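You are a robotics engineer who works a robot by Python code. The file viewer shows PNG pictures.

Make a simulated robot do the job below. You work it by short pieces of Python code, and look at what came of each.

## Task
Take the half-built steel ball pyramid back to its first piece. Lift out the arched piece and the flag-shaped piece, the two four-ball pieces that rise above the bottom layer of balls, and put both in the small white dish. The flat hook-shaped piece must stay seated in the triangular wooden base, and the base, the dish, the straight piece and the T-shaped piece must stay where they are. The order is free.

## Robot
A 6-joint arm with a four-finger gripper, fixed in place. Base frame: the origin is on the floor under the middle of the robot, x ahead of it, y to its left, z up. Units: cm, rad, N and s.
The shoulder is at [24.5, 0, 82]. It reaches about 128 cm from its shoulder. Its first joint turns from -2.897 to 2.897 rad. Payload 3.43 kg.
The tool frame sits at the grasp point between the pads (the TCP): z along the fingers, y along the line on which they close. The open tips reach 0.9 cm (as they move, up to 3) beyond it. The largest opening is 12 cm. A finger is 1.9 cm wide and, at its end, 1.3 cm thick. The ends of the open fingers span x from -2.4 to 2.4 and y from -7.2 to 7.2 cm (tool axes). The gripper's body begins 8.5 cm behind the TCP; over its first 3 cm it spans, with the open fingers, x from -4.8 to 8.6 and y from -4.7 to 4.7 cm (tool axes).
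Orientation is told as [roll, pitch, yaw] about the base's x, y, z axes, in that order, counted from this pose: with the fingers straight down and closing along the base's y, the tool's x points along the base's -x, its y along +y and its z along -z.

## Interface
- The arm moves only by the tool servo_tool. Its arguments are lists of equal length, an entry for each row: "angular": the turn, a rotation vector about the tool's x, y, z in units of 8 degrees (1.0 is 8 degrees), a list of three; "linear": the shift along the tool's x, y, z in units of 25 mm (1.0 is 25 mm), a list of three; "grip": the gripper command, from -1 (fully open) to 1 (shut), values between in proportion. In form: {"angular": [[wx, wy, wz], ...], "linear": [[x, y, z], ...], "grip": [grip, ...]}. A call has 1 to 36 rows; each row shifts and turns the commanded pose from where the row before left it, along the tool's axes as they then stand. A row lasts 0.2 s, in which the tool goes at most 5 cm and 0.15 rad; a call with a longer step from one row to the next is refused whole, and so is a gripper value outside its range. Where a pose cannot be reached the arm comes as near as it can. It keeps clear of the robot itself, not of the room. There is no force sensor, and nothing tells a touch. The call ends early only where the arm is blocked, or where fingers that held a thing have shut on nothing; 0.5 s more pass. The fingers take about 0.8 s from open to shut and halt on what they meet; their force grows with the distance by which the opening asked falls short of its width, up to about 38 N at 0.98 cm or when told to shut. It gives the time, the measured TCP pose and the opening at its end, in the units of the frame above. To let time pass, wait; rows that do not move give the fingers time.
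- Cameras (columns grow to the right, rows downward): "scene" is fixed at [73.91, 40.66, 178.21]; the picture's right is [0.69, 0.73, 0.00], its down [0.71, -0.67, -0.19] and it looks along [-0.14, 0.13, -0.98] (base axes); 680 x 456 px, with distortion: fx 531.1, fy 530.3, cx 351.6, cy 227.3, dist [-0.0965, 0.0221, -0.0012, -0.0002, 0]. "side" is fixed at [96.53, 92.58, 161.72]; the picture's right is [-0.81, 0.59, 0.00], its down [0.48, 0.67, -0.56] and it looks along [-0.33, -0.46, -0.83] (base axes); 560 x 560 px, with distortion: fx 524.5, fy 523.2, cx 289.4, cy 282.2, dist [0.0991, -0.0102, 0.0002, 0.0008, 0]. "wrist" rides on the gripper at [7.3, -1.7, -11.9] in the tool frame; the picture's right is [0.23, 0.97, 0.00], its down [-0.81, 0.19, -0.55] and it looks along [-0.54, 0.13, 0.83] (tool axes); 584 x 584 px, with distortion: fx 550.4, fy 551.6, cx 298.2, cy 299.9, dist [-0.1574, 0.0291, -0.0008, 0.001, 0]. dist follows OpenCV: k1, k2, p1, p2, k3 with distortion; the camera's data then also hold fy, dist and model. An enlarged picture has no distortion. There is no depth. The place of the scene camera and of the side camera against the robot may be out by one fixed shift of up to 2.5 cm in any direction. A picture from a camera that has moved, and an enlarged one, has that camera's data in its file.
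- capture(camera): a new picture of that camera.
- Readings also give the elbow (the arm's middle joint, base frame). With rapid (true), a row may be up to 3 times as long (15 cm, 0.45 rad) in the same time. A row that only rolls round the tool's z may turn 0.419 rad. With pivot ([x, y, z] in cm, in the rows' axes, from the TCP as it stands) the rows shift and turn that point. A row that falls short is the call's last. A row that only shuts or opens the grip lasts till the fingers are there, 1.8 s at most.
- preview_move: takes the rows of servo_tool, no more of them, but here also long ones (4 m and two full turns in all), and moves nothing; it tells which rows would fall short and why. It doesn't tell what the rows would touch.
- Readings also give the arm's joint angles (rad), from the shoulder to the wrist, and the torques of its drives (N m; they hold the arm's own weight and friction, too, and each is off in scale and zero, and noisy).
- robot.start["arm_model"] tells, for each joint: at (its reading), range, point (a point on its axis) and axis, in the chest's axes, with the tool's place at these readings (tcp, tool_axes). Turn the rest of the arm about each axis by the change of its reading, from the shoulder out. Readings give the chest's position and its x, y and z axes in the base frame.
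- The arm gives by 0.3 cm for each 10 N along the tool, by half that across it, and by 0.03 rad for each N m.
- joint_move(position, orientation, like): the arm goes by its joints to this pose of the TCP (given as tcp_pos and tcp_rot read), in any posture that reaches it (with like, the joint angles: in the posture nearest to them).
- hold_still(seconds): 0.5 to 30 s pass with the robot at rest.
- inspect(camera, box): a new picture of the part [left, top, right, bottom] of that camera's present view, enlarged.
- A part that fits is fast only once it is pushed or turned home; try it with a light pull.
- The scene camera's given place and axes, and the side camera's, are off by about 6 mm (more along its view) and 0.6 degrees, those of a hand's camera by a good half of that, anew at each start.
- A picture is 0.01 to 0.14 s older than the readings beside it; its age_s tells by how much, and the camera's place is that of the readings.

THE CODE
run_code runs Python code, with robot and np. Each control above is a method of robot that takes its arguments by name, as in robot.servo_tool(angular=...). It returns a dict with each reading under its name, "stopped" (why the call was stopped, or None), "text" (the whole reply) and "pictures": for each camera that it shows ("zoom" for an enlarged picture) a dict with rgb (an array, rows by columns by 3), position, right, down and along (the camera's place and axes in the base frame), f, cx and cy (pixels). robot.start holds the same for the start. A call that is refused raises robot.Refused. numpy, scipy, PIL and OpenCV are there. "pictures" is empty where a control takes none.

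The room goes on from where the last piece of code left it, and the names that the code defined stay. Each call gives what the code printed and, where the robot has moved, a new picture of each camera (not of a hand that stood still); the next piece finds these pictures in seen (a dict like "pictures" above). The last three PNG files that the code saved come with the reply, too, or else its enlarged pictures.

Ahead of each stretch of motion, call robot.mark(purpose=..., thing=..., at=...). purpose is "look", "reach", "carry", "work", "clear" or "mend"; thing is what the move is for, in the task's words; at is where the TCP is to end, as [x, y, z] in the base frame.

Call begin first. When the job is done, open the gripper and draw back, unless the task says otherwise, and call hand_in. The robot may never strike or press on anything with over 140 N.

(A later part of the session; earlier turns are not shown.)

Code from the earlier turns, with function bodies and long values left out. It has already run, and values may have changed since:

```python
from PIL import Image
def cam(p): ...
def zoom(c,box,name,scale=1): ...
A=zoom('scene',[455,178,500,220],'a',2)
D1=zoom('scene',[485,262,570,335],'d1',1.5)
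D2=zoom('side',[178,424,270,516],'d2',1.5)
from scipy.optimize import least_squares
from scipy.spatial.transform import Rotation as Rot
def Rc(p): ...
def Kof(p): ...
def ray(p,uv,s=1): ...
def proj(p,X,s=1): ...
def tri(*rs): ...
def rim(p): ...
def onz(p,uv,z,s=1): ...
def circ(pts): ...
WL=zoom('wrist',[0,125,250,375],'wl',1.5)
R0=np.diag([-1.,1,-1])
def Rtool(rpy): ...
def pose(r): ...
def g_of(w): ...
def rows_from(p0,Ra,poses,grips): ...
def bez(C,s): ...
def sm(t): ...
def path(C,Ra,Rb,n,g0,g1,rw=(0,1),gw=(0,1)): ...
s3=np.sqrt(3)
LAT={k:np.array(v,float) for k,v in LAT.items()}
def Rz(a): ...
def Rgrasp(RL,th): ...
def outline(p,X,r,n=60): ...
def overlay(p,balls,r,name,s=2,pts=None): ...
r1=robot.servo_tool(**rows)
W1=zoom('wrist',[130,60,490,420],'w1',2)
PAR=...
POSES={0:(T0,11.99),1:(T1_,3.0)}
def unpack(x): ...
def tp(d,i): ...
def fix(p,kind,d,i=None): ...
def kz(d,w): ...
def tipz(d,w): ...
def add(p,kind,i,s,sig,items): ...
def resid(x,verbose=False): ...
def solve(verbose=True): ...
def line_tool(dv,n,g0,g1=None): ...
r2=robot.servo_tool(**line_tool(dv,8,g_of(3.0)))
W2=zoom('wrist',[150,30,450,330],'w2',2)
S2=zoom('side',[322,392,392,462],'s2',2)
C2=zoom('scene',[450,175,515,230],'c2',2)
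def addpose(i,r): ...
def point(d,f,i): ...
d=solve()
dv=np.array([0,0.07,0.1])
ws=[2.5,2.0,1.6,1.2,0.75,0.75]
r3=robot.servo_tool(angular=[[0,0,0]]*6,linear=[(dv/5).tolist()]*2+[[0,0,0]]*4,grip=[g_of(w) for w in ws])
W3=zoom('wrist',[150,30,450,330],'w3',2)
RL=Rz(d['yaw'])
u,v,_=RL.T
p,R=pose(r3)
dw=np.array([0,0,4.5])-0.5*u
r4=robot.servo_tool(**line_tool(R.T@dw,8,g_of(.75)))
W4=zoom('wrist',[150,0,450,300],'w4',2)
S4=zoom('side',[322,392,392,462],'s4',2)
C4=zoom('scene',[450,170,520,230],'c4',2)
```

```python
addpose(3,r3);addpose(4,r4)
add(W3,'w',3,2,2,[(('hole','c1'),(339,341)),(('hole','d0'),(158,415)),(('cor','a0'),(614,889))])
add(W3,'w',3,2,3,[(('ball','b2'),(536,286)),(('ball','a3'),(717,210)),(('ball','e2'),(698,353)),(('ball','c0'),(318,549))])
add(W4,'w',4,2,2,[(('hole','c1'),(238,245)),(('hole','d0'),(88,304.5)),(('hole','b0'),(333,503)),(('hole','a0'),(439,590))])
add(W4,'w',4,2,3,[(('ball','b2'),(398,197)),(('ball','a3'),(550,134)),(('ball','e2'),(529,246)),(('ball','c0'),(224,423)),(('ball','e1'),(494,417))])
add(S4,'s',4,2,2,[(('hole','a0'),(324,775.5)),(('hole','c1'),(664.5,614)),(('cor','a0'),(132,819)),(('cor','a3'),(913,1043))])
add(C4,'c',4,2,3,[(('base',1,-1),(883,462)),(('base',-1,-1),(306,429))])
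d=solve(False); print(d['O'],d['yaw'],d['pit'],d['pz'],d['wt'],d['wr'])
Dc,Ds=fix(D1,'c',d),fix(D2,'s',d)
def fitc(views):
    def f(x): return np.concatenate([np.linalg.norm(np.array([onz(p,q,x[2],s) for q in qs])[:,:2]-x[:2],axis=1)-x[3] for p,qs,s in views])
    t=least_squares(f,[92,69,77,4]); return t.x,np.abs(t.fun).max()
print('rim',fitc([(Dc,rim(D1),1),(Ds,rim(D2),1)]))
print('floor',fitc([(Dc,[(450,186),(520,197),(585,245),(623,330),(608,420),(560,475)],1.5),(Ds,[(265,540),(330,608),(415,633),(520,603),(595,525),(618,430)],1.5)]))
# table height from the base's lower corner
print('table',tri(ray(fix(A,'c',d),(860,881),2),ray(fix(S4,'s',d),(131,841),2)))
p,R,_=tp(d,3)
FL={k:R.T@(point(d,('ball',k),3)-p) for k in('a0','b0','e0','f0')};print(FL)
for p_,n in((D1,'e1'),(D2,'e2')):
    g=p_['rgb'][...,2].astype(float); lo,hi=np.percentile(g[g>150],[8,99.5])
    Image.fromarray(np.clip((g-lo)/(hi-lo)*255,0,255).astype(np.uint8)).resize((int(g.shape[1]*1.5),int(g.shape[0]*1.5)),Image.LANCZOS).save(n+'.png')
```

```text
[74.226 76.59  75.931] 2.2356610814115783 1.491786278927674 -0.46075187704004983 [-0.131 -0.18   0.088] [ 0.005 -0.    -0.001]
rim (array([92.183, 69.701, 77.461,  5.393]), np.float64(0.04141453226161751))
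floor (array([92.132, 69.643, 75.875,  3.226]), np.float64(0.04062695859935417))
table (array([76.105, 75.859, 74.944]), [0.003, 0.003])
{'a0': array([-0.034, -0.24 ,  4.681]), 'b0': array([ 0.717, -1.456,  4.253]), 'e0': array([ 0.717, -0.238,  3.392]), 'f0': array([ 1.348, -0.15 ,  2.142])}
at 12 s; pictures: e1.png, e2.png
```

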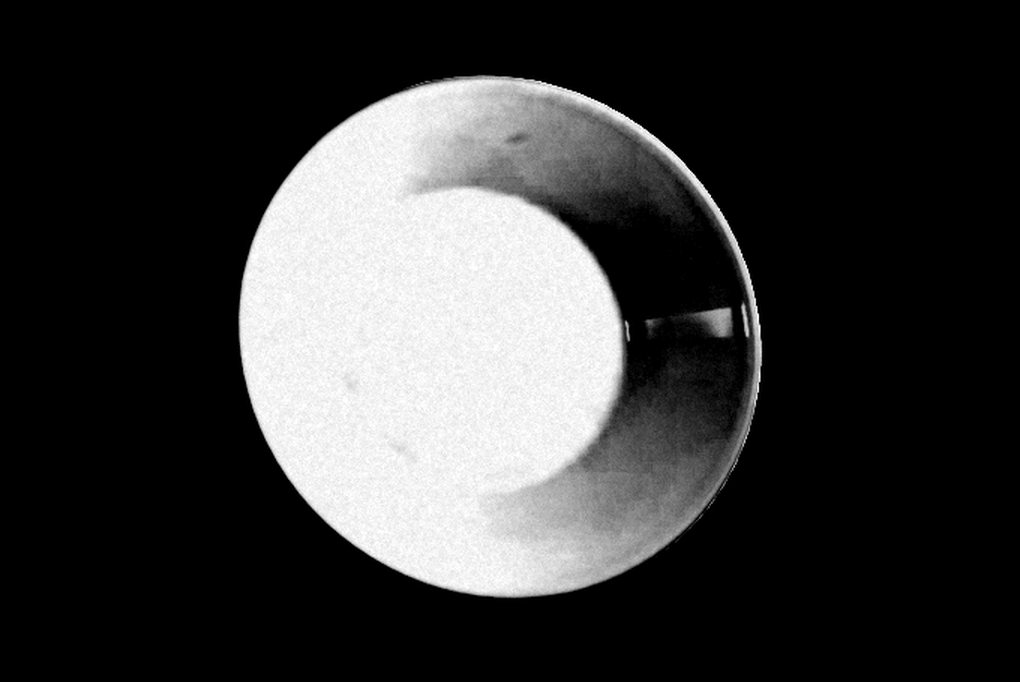

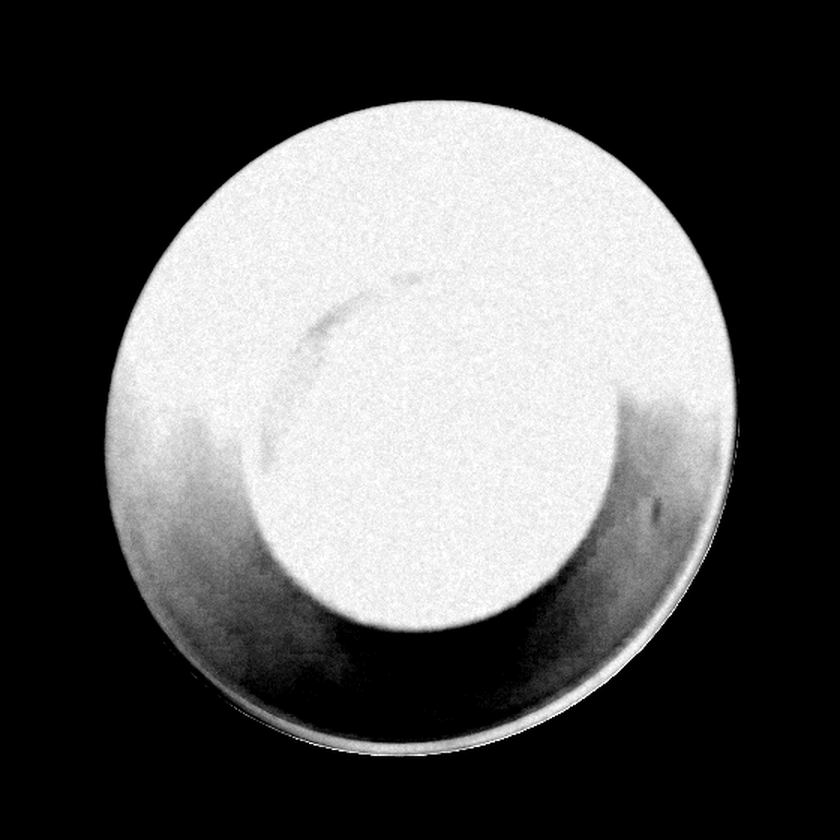

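```python
from scipy.ndimage import map_coordinates,gaussian_filter
def edgepts(p,c,r,z,thr):
    g=gaussian_filter(p['rgb'][...,2].astype(float),1.0);out=[]
    for a in np.linspace(0,2*np.pi,90,endpoint=False):
        rr=np.linspace(r-.35,r+.35,71); uv=proj(p,np.c_[c[0]+rr*np.cos(a),c[1]+rr*np.sin(a),np.full(71,z)])
        val=map_coordinates(g,[uv[:,1],uv[:,0]],order=1); hi,lo=val[:12].mean(),val[-12:].mean()
        if hi-lo>thr: out.append(uv[np.argmax(val<(hi+lo)/2)])
    return out
for thr in(6,15):
    ea,eb=edgepts(Dc,(92.13,69.64),3.226,75.875,thr),edgepts(Ds,(92.13,69.64),3.226,75.875,thr)
    print(len(ea),len(eb),fitc([(Dc,ea,1),(Ds,eb,1)]))
print('spot',tri(ray(Dc,(517,138),1.5),ray(Ds,(658,511),1.5)))
DC=np.array([92.16,69.67]);ZF=75.8;ZR=77.5
def dish_h(X):
    r=np.linalg.norm(X[:,:2]-DC,axis=1); return np.where(r>5.5,75,np.interp(r,[3.2,5.1],[ZF,ZR]))
def fingers(w):
    return np.array([[x,s*y,z] for x in(-2.45,-1.4,-.4,.4,1.4,2.45) for s in(-1,1) for y,z in((w/2,2.95),(w/2+1.35,2.95),(w/2+2.1,0.5))])
RL=Rz(d['yaw']);u,v,_=RL.T;tt=.5*u+.866*v
p4,R4=pose(r4)
for ang in(0,20,30,35):
    Rp=Rot.from_rotvec(tt*np.radians(ang)).as_matrix()@R4
    a0t=np.r_[DC,ZF+.7]-1.5*u-2.0*v; Pp=a0t-Rp@FL['a0']
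    X=Pp+fingers(2.6)@Rp.T
    print(ang,Pp,{k:RL.T@(Pp+Rp@q-np.r_[DC,ZF]) for k,q in FL.items()},(X[:,2]-dish_h(X)).min())
```

```text
43 43 (array([92.15 , 69.665, 75.878,  3.177]), np.float64(0.04838712224900377))
32 27 (array([92.152, 69.679, 75.879,  3.166]), np.float64(0.02544948216558307))
spot (array([89.762, 73.188, 76.749]), [0.017, 0.017])
0 [93.613 68.924 80.998] {'a0': array([-1.5, -2. ,  0.7]), 'b0': array([-0.753, -0.709,  0.705]), 'e0': array([-0.754, -1.575,  1.92 ]), 'f0': array([-0.127, -1.244,  3.131])} 0.802678967037096
20 [93.391 70.486 80.947] {'a0': array([-1.5, -2. ,  0.7]), 'b0': array([-0.751, -0.71 ,  0.704]), 'e0': array([-0.415, -1.77 ,  1.698]), 'f0': array([ 0.551, -1.635,  2.707])} 0.6326564318528227
30 [93.284 71.236 80.718] {'a0': array([-1.5, -2. ,  0.7]), 'b0': array([-0.751, -0.71 ,  0.703]), 'e0': array([-0.276, -1.85 ,  1.54 ]), 'f0': array([ 0.832, -1.797,  2.4  ])} -0.18612661049046153
35 [93.233 71.594 80.554] {'a0': array([-1.5, -2. ,  0.7]), 'b0': array([-0.751, -0.71 ,  0.703]), 'e0': array([-0.216, -1.885,  1.451]), 'f0': array([ 0.953, -1.867,  2.226])} -0.5725777515270778
at 12 s; pictures: none, as the robot has not moved
```

```python
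ZF=75.88
Rp=Rot.from_rotvec(tt*np.radians(20)).as_matrix()@R4
Pp=np.r_[DC,ZF+.7]-1.5*u-1.9*v-Rp@FL['a0']
end=Pp+[0,0,.4]
Cs=[p4,p4+[3,-1,2.0],end+[0,0,8],end]
for s_ in np.linspace(0,1,21):
    Rm=Rot.from_rotvec(tt*np.radians(20)*s_).as_matrix()@R4
    X=bez(Cs,s_)+np.array(list(FL.values()))@Rm.T; print(round((X[:,2]-.7-dish_h(X)).min(),1),end=' ')
rows=path(Cs,R4,Rp,18,g_of(.75),g_of(.75),rw=(0,.85))
pv=robot.preview_move(**rows)['text'];print(pv)
assert 'every row' in pv
robot.mark(purpose='carry',thing='flag-shaped piece',at=Pp.tolist())
r5=robot.servo_tool(**rows); print(r5['text'],r5['stopped'],end)
W5=zoom('wrist',[90,0,500,410],'w5',2)
S5=zoom('side',[178,424,270,516],'s5',2)
C5=zoom('scene',[485,262,570,335],'c5',2)
```

```text
4.6 4.9 5.2 5.5 5.8 6.0 6.2 6.4 6.6 6.6 6.6 6.6 4.6 4.4 5.0 4.5 4.0 3.3 2.5 1.5 0.4 every row is in reach
t: 15.4
tcp_pos: [93.25, 70.34, 81.68]
tcp_rot: [0.164, -0.295, -0.882]
width: 1.39
joint angles: [-0.885, 0.953, 0.0, 1.686, -0.332, 1.459, 1.763]
joint torques: [2.67, -50.57, -0.81, -14.25, -0.37, -0.22, -0.21]
elbow: [50.36, 31.39, 110.71]
joints allow a turn about the tool's z of: [1.222, -4.712]
chest position: [25.48, -0.0, 81.7]
chest axes: [[0.9999, 0.0001, -0.0134], [-0.0001, 1.0, -0.0001], [0.0134, 0.0001, 0.9999]] None [93.312 70.424 81.427]
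w5 {'position': array([83.97, 75.89, 90.33]), 'right': array([0.572, 0.816, 0.085]), 'down': array([ 0.462, -0.407,  0.788]), 'along': array([ 0.677, -0.411, -0.61 ]), 'f': 728.6, 'cx': 297.4, 'cy': 430.3, 'age_s': 0.039} (584, 584, 3)
s5 {'position': array([ 96.53,  92.58, 161.72]), 'right': array([-0.811,  0.586,  0.   ]), 'down': array([ 0.484,  0.67 , -0.563]), 'along': array([-0.33 , -0.456, -0.827]), 'f': 3224.2, 'cx': 677.6, 'cy': -859.1, 'age_s': 0.117} (560, 560, 3)
c5 {'position': array([ 73.91,  40.66, 178.21]), 'right': array([0.687, 0.726, 0.   ]), 'down': array([ 0.713, -0.675, -0.19 ]), 'along': array([-0.138,  0.131, -0.982]), 'f': 3215.7, 'cx': -742.1, 'cy': -212.3, 'age_s': 0.099} (455, 680, 3)
at 15 s; pictures: scene, wrist, side, w5.png, s5.png, c5.png
```

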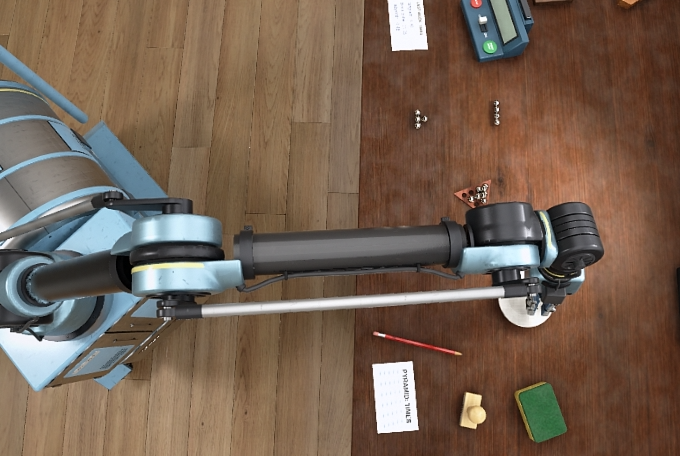

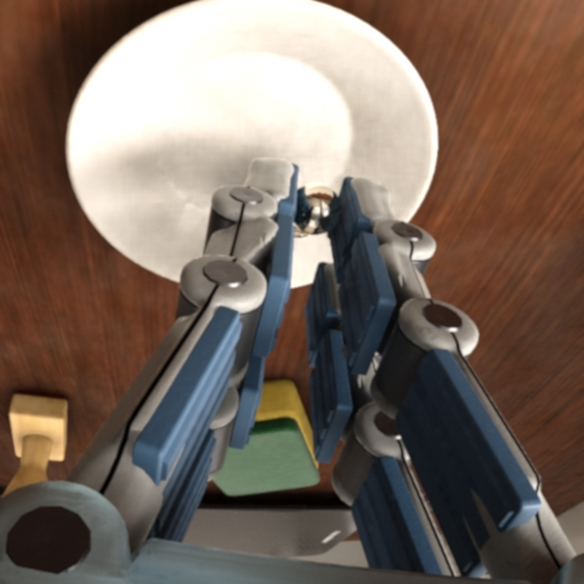

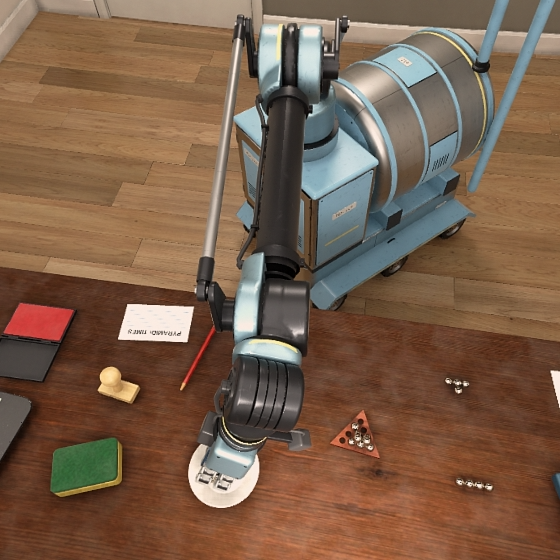

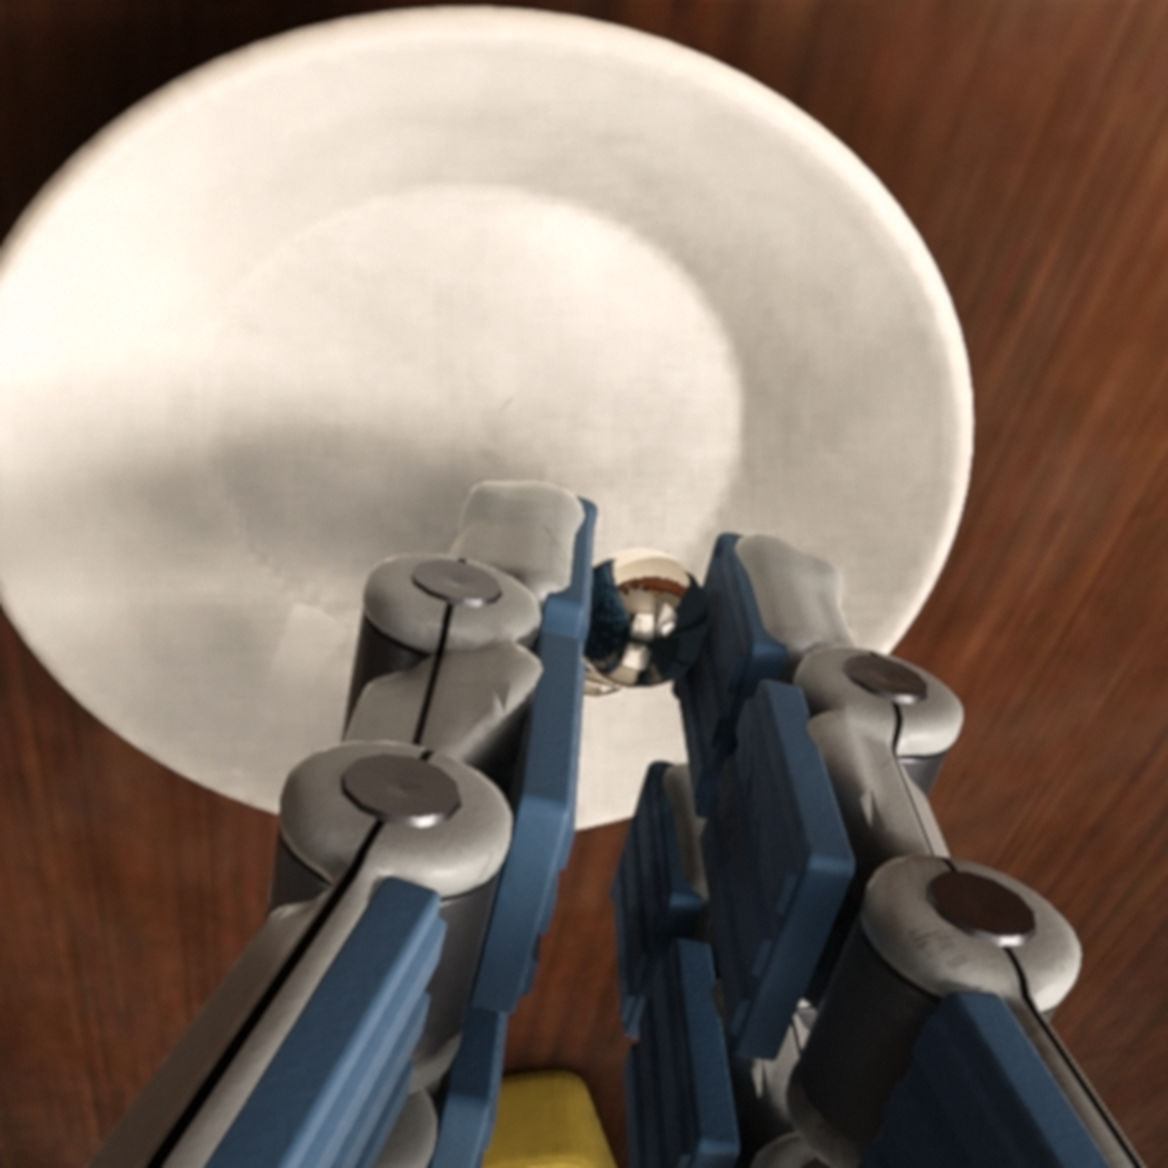

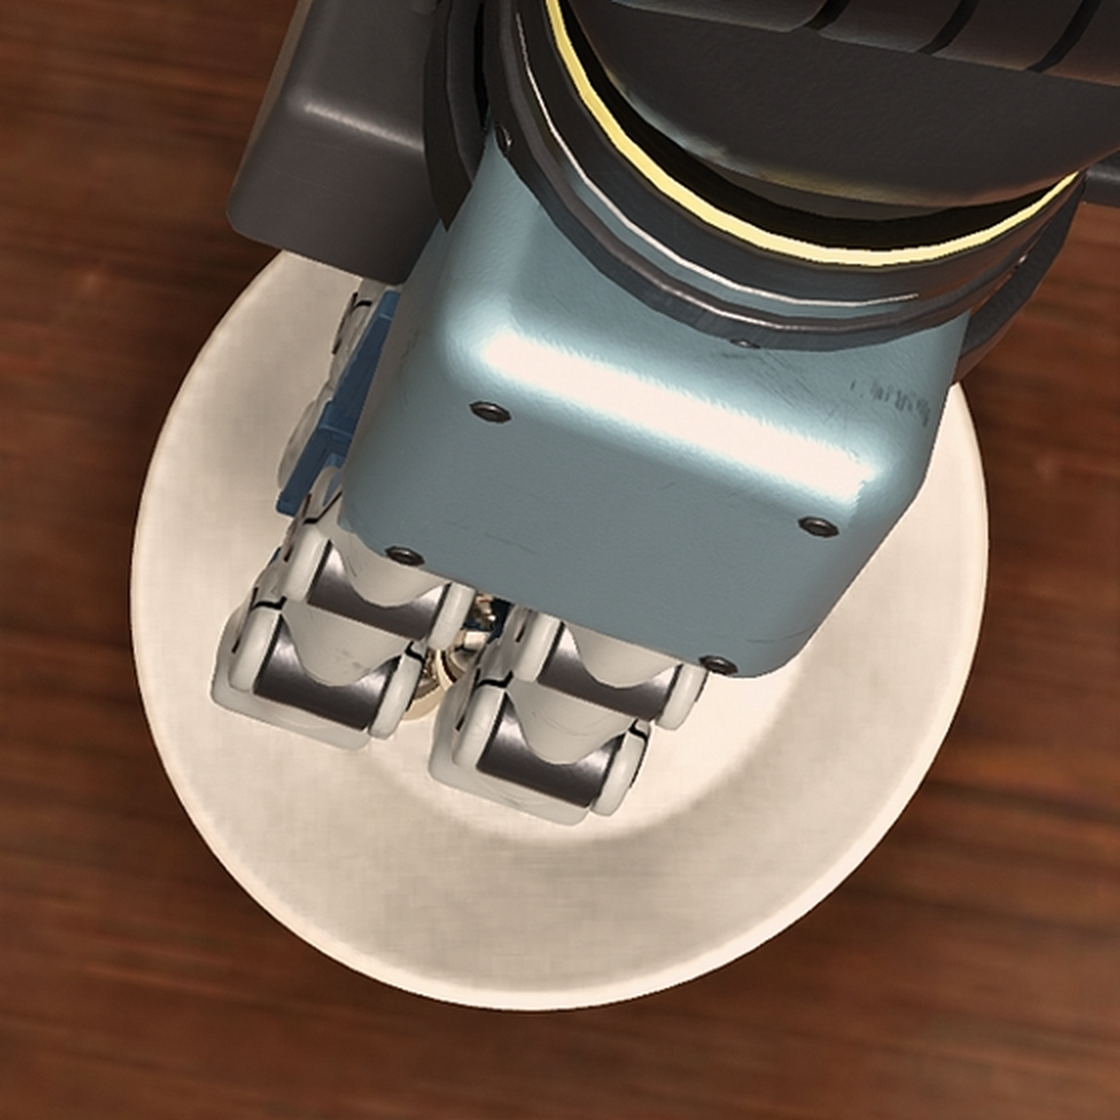

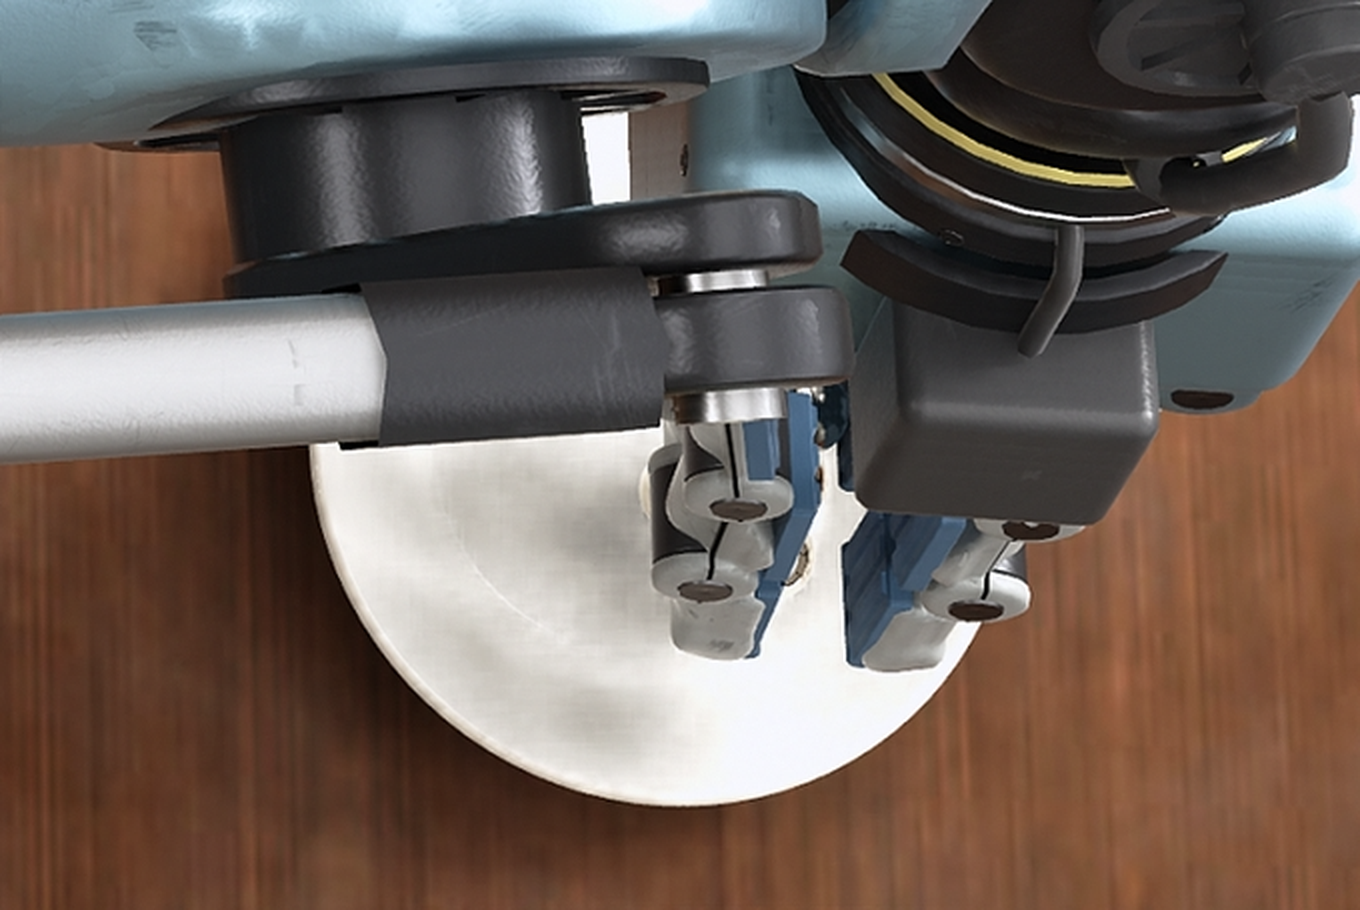

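```python
Ww=fix(W5,'w',d)
fw=[(400,192),(470,185),(540,194),(620,224),(690,275),(730,340),(744,410),(737,480),(720,525),(300,232),(250,550),(290,585)]
rw=[(470,5),(974,420),(893,655),(280,813),(580,830),(0,245),(0,607)]
print('floor',fitc([(Dc,ea,1),(Ds,eb,1),(Ww,fw*4,2)]),fitc([(Ds,eb,1),(Ww,fw*4,2)]))
print('rim',fitc([(Dc,rim(D1),1),(Ds,rim(D2),1),(Ww,rw*20,2)]))
p5,R5=pose(r5)
print({k:p5+R5@q for k,q in FL.items()}, R5.T@(W5['position']-p5))
addpose(5,r5); d['T5']=np.zeros(3);d['Q5']=np.zeros(3)
print(proj(fix(C5,'c',d),point(d,('base',1,-1),5),2),(1202,399))
print(robot.capture(camera='wrist')['text'])
C5p=zoom('scene',[455,178,500,220],'c5p',2)
S5p=zoom('side',[330,408,386,464],'s5p',2)
```

```text
floor (array([92.207, 69.753, 75.944,  3.1  ]), np.float64(0.10773503973734844)) (array([92.201, 69.785, 76.017,  3.102]), np.float64(0.057218681125108084))
rim (array([92.201, 69.715, 77.425,  5.387]), np.float64(0.07605351170033714))
{'a0': array([94.539, 69.605, 77.234]), 'b0': array([93.061, 69.403, 77.229]), 'e0': array([93.686, 70.312, 78.233]), 'f0': array([92.981, 70.984, 79.243])} [  7.228  -1.753 -11.68 ]
[[1210.722  405.547]] (1202, 399)
taken
c5p {'position': array([ 73.91,  40.66, 178.21]), 'right': array([0.687, 0.726, 0.   ]), 'down': array([ 0.713, -0.675, -0.19 ]), 'along': array([-0.138,  0.131, -0.982]), 'f': 5693.1, 'cx': -1018.4, 'cy': 533.3, 'age_s': 0.099} (455, 680, 3)
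s5p {'position': array([ 96.53,  92.58, 161.72]), 'right': array([-0.811,  0.586,  0.   ]), 'down': array([ 0.484,  0.67 , -0.563]), 'along': array([-0.33 , -0.456, -0.827]), 'f': 5281.9, 'cx': -403.7, 'cy': -1255.9, 'age_s': 0.117} (560, 560, 3)
at 15 s; pictures: c5p.png, s5p.png
```

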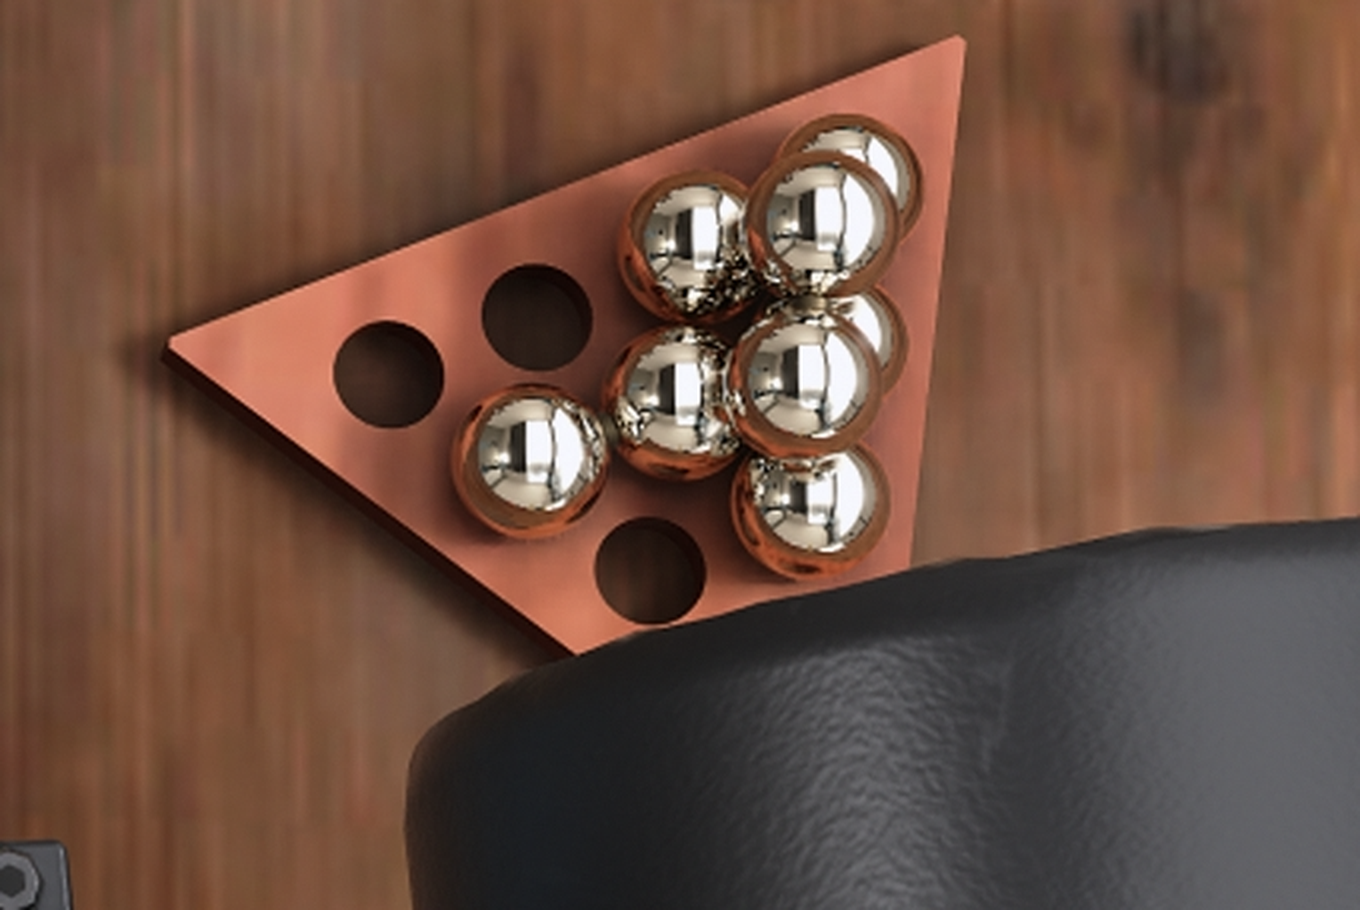

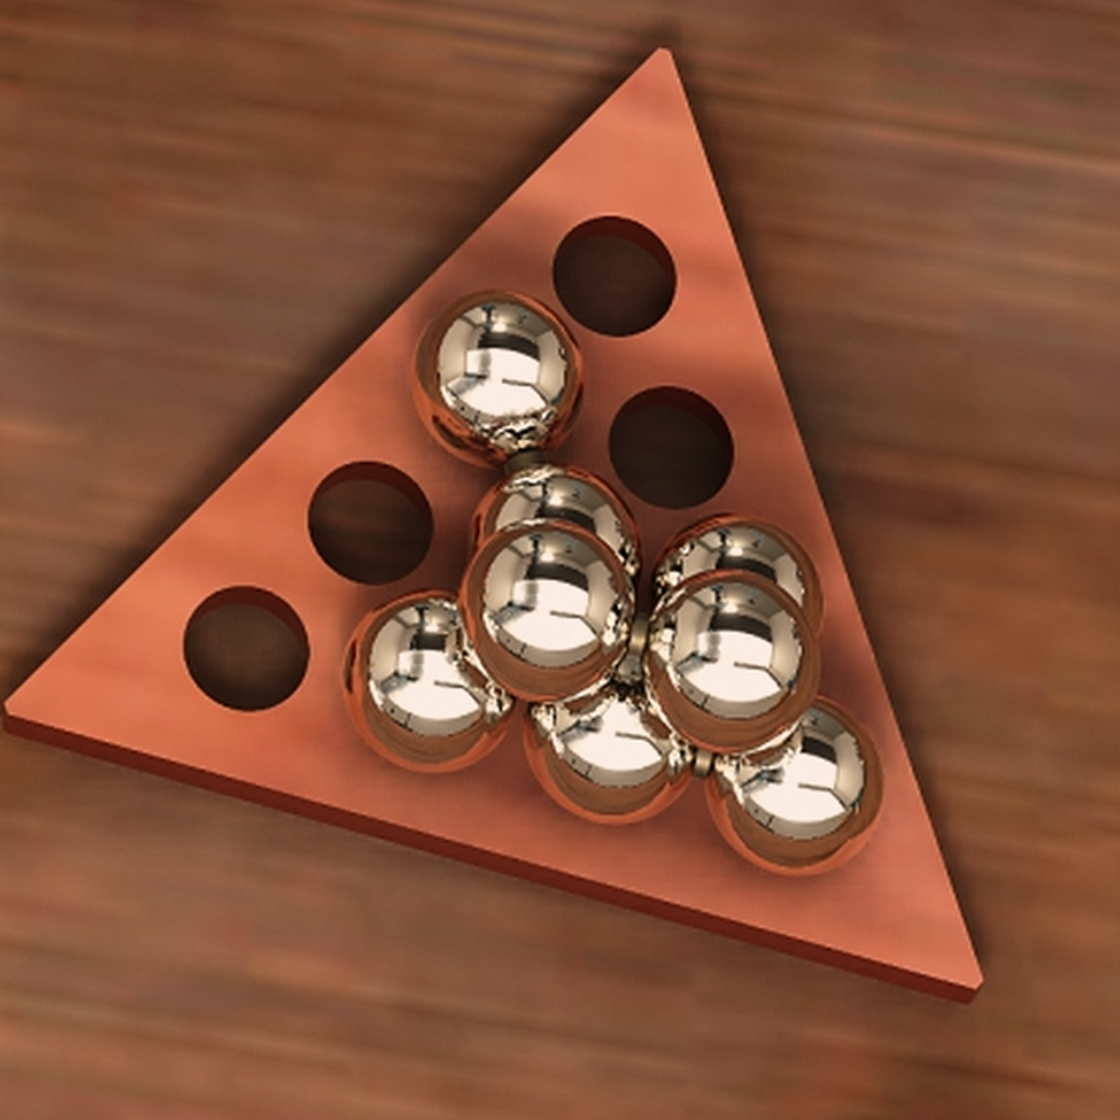

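```python
dw=np.array([0,0,-0.52])
robot.mark(purpose='carry',thing='flag-shaped piece',at=(p5+dw).tolist())
r6=robot.servo_tool(**line_tool(R5.T@dw,3,g_of(.75))); print(r6['text'],r6['stopped'])
robot.mark(purpose='clear',thing='flag-shaped piece',at=(p5+dw).tolist())
ws=[1.15,1.5,1.9,2.4]
r7=robot.servo_tool(angular=[[0,0,0]]*4,linear=[[0,0,0]]*4,grip=[g_of(w) for w in ws]); print(r7['text'],r7['stopped'])
W7=zoom('wrist',[90,0,500,410],'w7',2)
```

```text
t: 16.4
tcp_pos: [93.13, 70.3, 81.1]
tcp_rot: [0.164, -0.295, -0.882]
width: 1.39
joint angles: [-0.885, 0.956, 0.0, 1.696, -0.332, 1.459, 1.763]
joint torques: [2.07, -50.42, -0.54, -14.77, -0.48, -0.28, -0.22]
elbow: [50.42, 31.48, 110.77]
joints allow a turn about the tool's z of: [1.222, -4.712]
chest position: [25.48, 0.01, 81.7]
chest axes: [[0.9999, 0.0001, -0.0134], [-0.0001, 1.0, -0.0001], [0.0134, 0.0001, 0.9999]] None
t: 17.8
tcp_pos: [93.09, 70.33, 81.1]
tcp_rot: [0.162, -0.299, -0.883]
width: 2.38
joint angles: [-0.887, 0.958, 0.0, 1.695, -0.333, 1.461, 1.763]
joint torques: [2.13, -50.54, -0.75, -13.97, -0.35, -0.24, -0.14]
elbow: [50.42, 31.82, 110.64]
joints allow a turn about the tool's z of: [1.222, -4.712]
chest position: [25.48, -0.0, 81.7]
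chest axes: [[0.9999, 0.0001, -0.0134], [-0.0001, 1.0, -0.0001], [0.0134, 0.0001, 0.9999]] None
w7 {'position': array([83.83, 76.1 , 89.7 ]), 'right': array([0.572, 0.816, 0.081]), 'down': array([ 0.464, -0.404,  0.789]), 'along': array([ 0.676, -0.414, -0.609]), 'f': 728.6, 'cx': 297.4, 'cy': 430.3, 'age_s': 0.048} (584, 584, 3)
at 18 s; pictures: scene, wrist, side, w7.png
```

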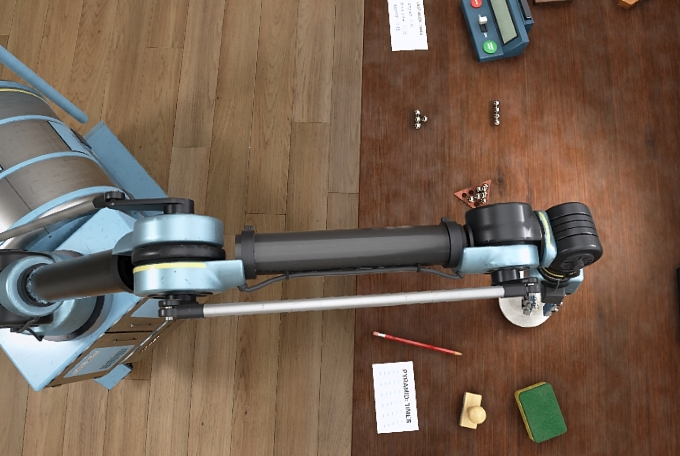

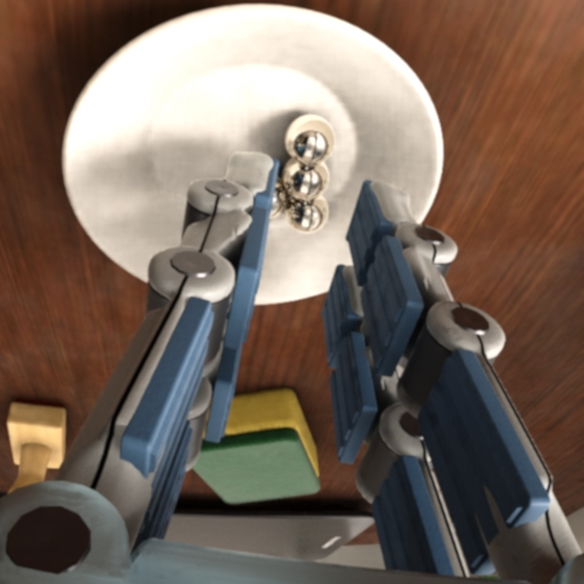

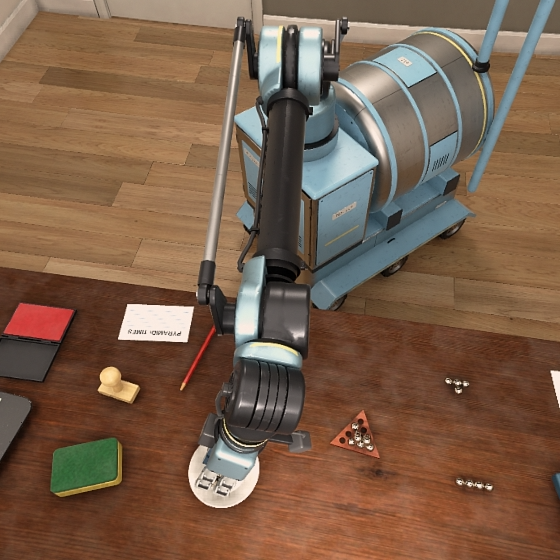

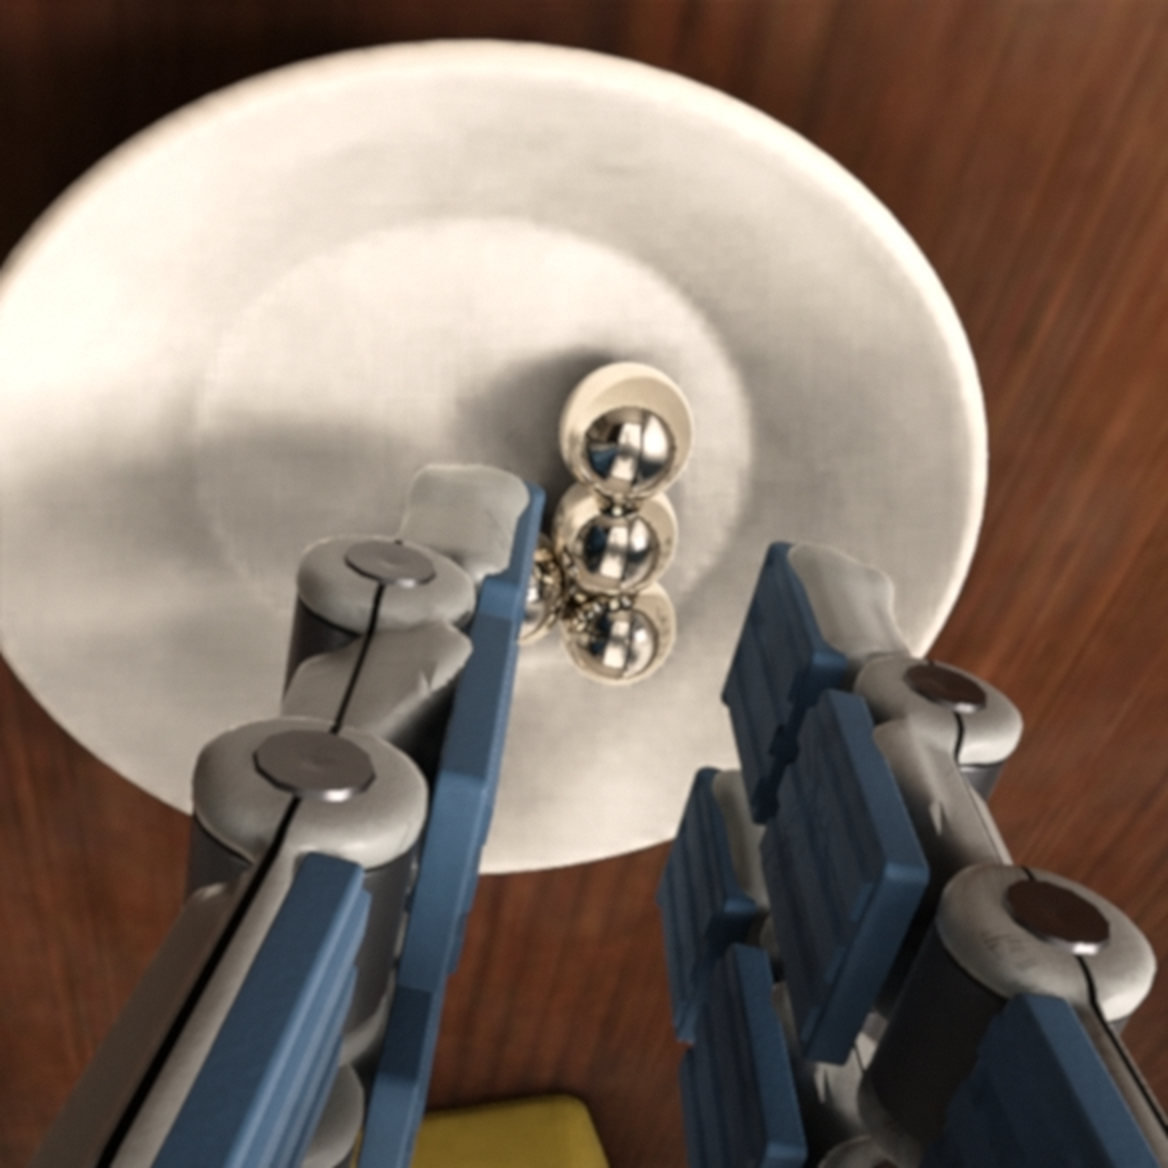

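```python
Ra_=Rgrasp(RL,0)
em=(point(d,('ball','e1'),0)+point(d,('ball','e2'),0))/2
Ga=em+[0,0,2.45]; Ha=Ga+[0,0,1.8]
p7,R7=pose(r7)
Cs=[p7,p7+[0,0,6],Ha+[0,0,6.5],Ha]
rows=path(Cs,R7,Ra_,16,g_of(2.4),g_of(2.4),rw=(0.1,.85))
pv=robot.preview_move(**rows)['text'];print(pv); assert 'every row' in pv
robot.mark(purpose='reach',thing='arched piece',at=Ga.tolist())
r8=robot.servo_tool(**rows); print(r8['text'],r8['stopped'],Ha,Rot.from_matrix(Ra_@R0.T).as_euler('xyz'))
W8=zoom('wrist',[150,60,450,360],'w8',2)
S8=zoom('side',[326,396,396,466],'s8',2)
C8=zoom('scene',[450,170,520,230],'c8',2)
```

```text
every row is in reach
t: 21.5
tcp_pos: [72.17, 78.66, 81.39]
tcp_rot: [-0.006, 0.0, -0.903]
width: 2.38
joint angles: [-1.038, 0.862, 0.0, 1.747, -0.01, 1.569, 1.943]
joint torques: [3.03, -48.95, -0.58, -13.87, 0.07, -0.05, -0.18]
elbow: [43.92, 32.71, 114.51]
joints allow a turn about the tool's z of: [1.047, -4.887]
chest position: [25.47, 0.01, 81.7]
chest axes: [[0.9999, 0.0, -0.0133], [0.0, 1.0, -0.0001], [0.0133, 0.0001, 0.9999]] None [72.046 78.673 81.399] [ 0.     0.    -0.906]
w8 {'position': array([66.34, 83.24, 93.22]), 'right': array([ 0.621,  0.783, -0.005]), 'down': array([ 0.655, -0.516,  0.553]), 'along': array([ 0.43 , -0.346, -0.834]), 'f': 1026.7, 'cx': 288.9, 'cy': 468.1, 'age_s': 0.045} (584, 584, 3)
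s8 {'position': array([ 96.53,  92.58, 161.72]), 'right': array([-0.811,  0.586,  0.   ]), 'down': array([ 0.484,  0.67 , -0.563]), 'along': array([-0.33 , -0.456, -0.827]), 'f': 4224.3, 'cx': -291.2, 'cy': -908.2, 'age_s': 0.057} (560, 560, 3)
c8 {'position': array([ 73.91,  40.66, 178.21]), 'right': array([0.687, 0.726, 0.   ]), 'down': array([ 0.713, -0.675, -0.19 ]), 'along': array([-0.138,  0.131, -0.982]), 'f': 3981.0, 'cx': -668.2, 'cy': 434.1, 'age_s': 0.105} (455, 680, 3)
at 21 s; pictures: scene, wrist, side, w8.png, s8.png, c8.png
```

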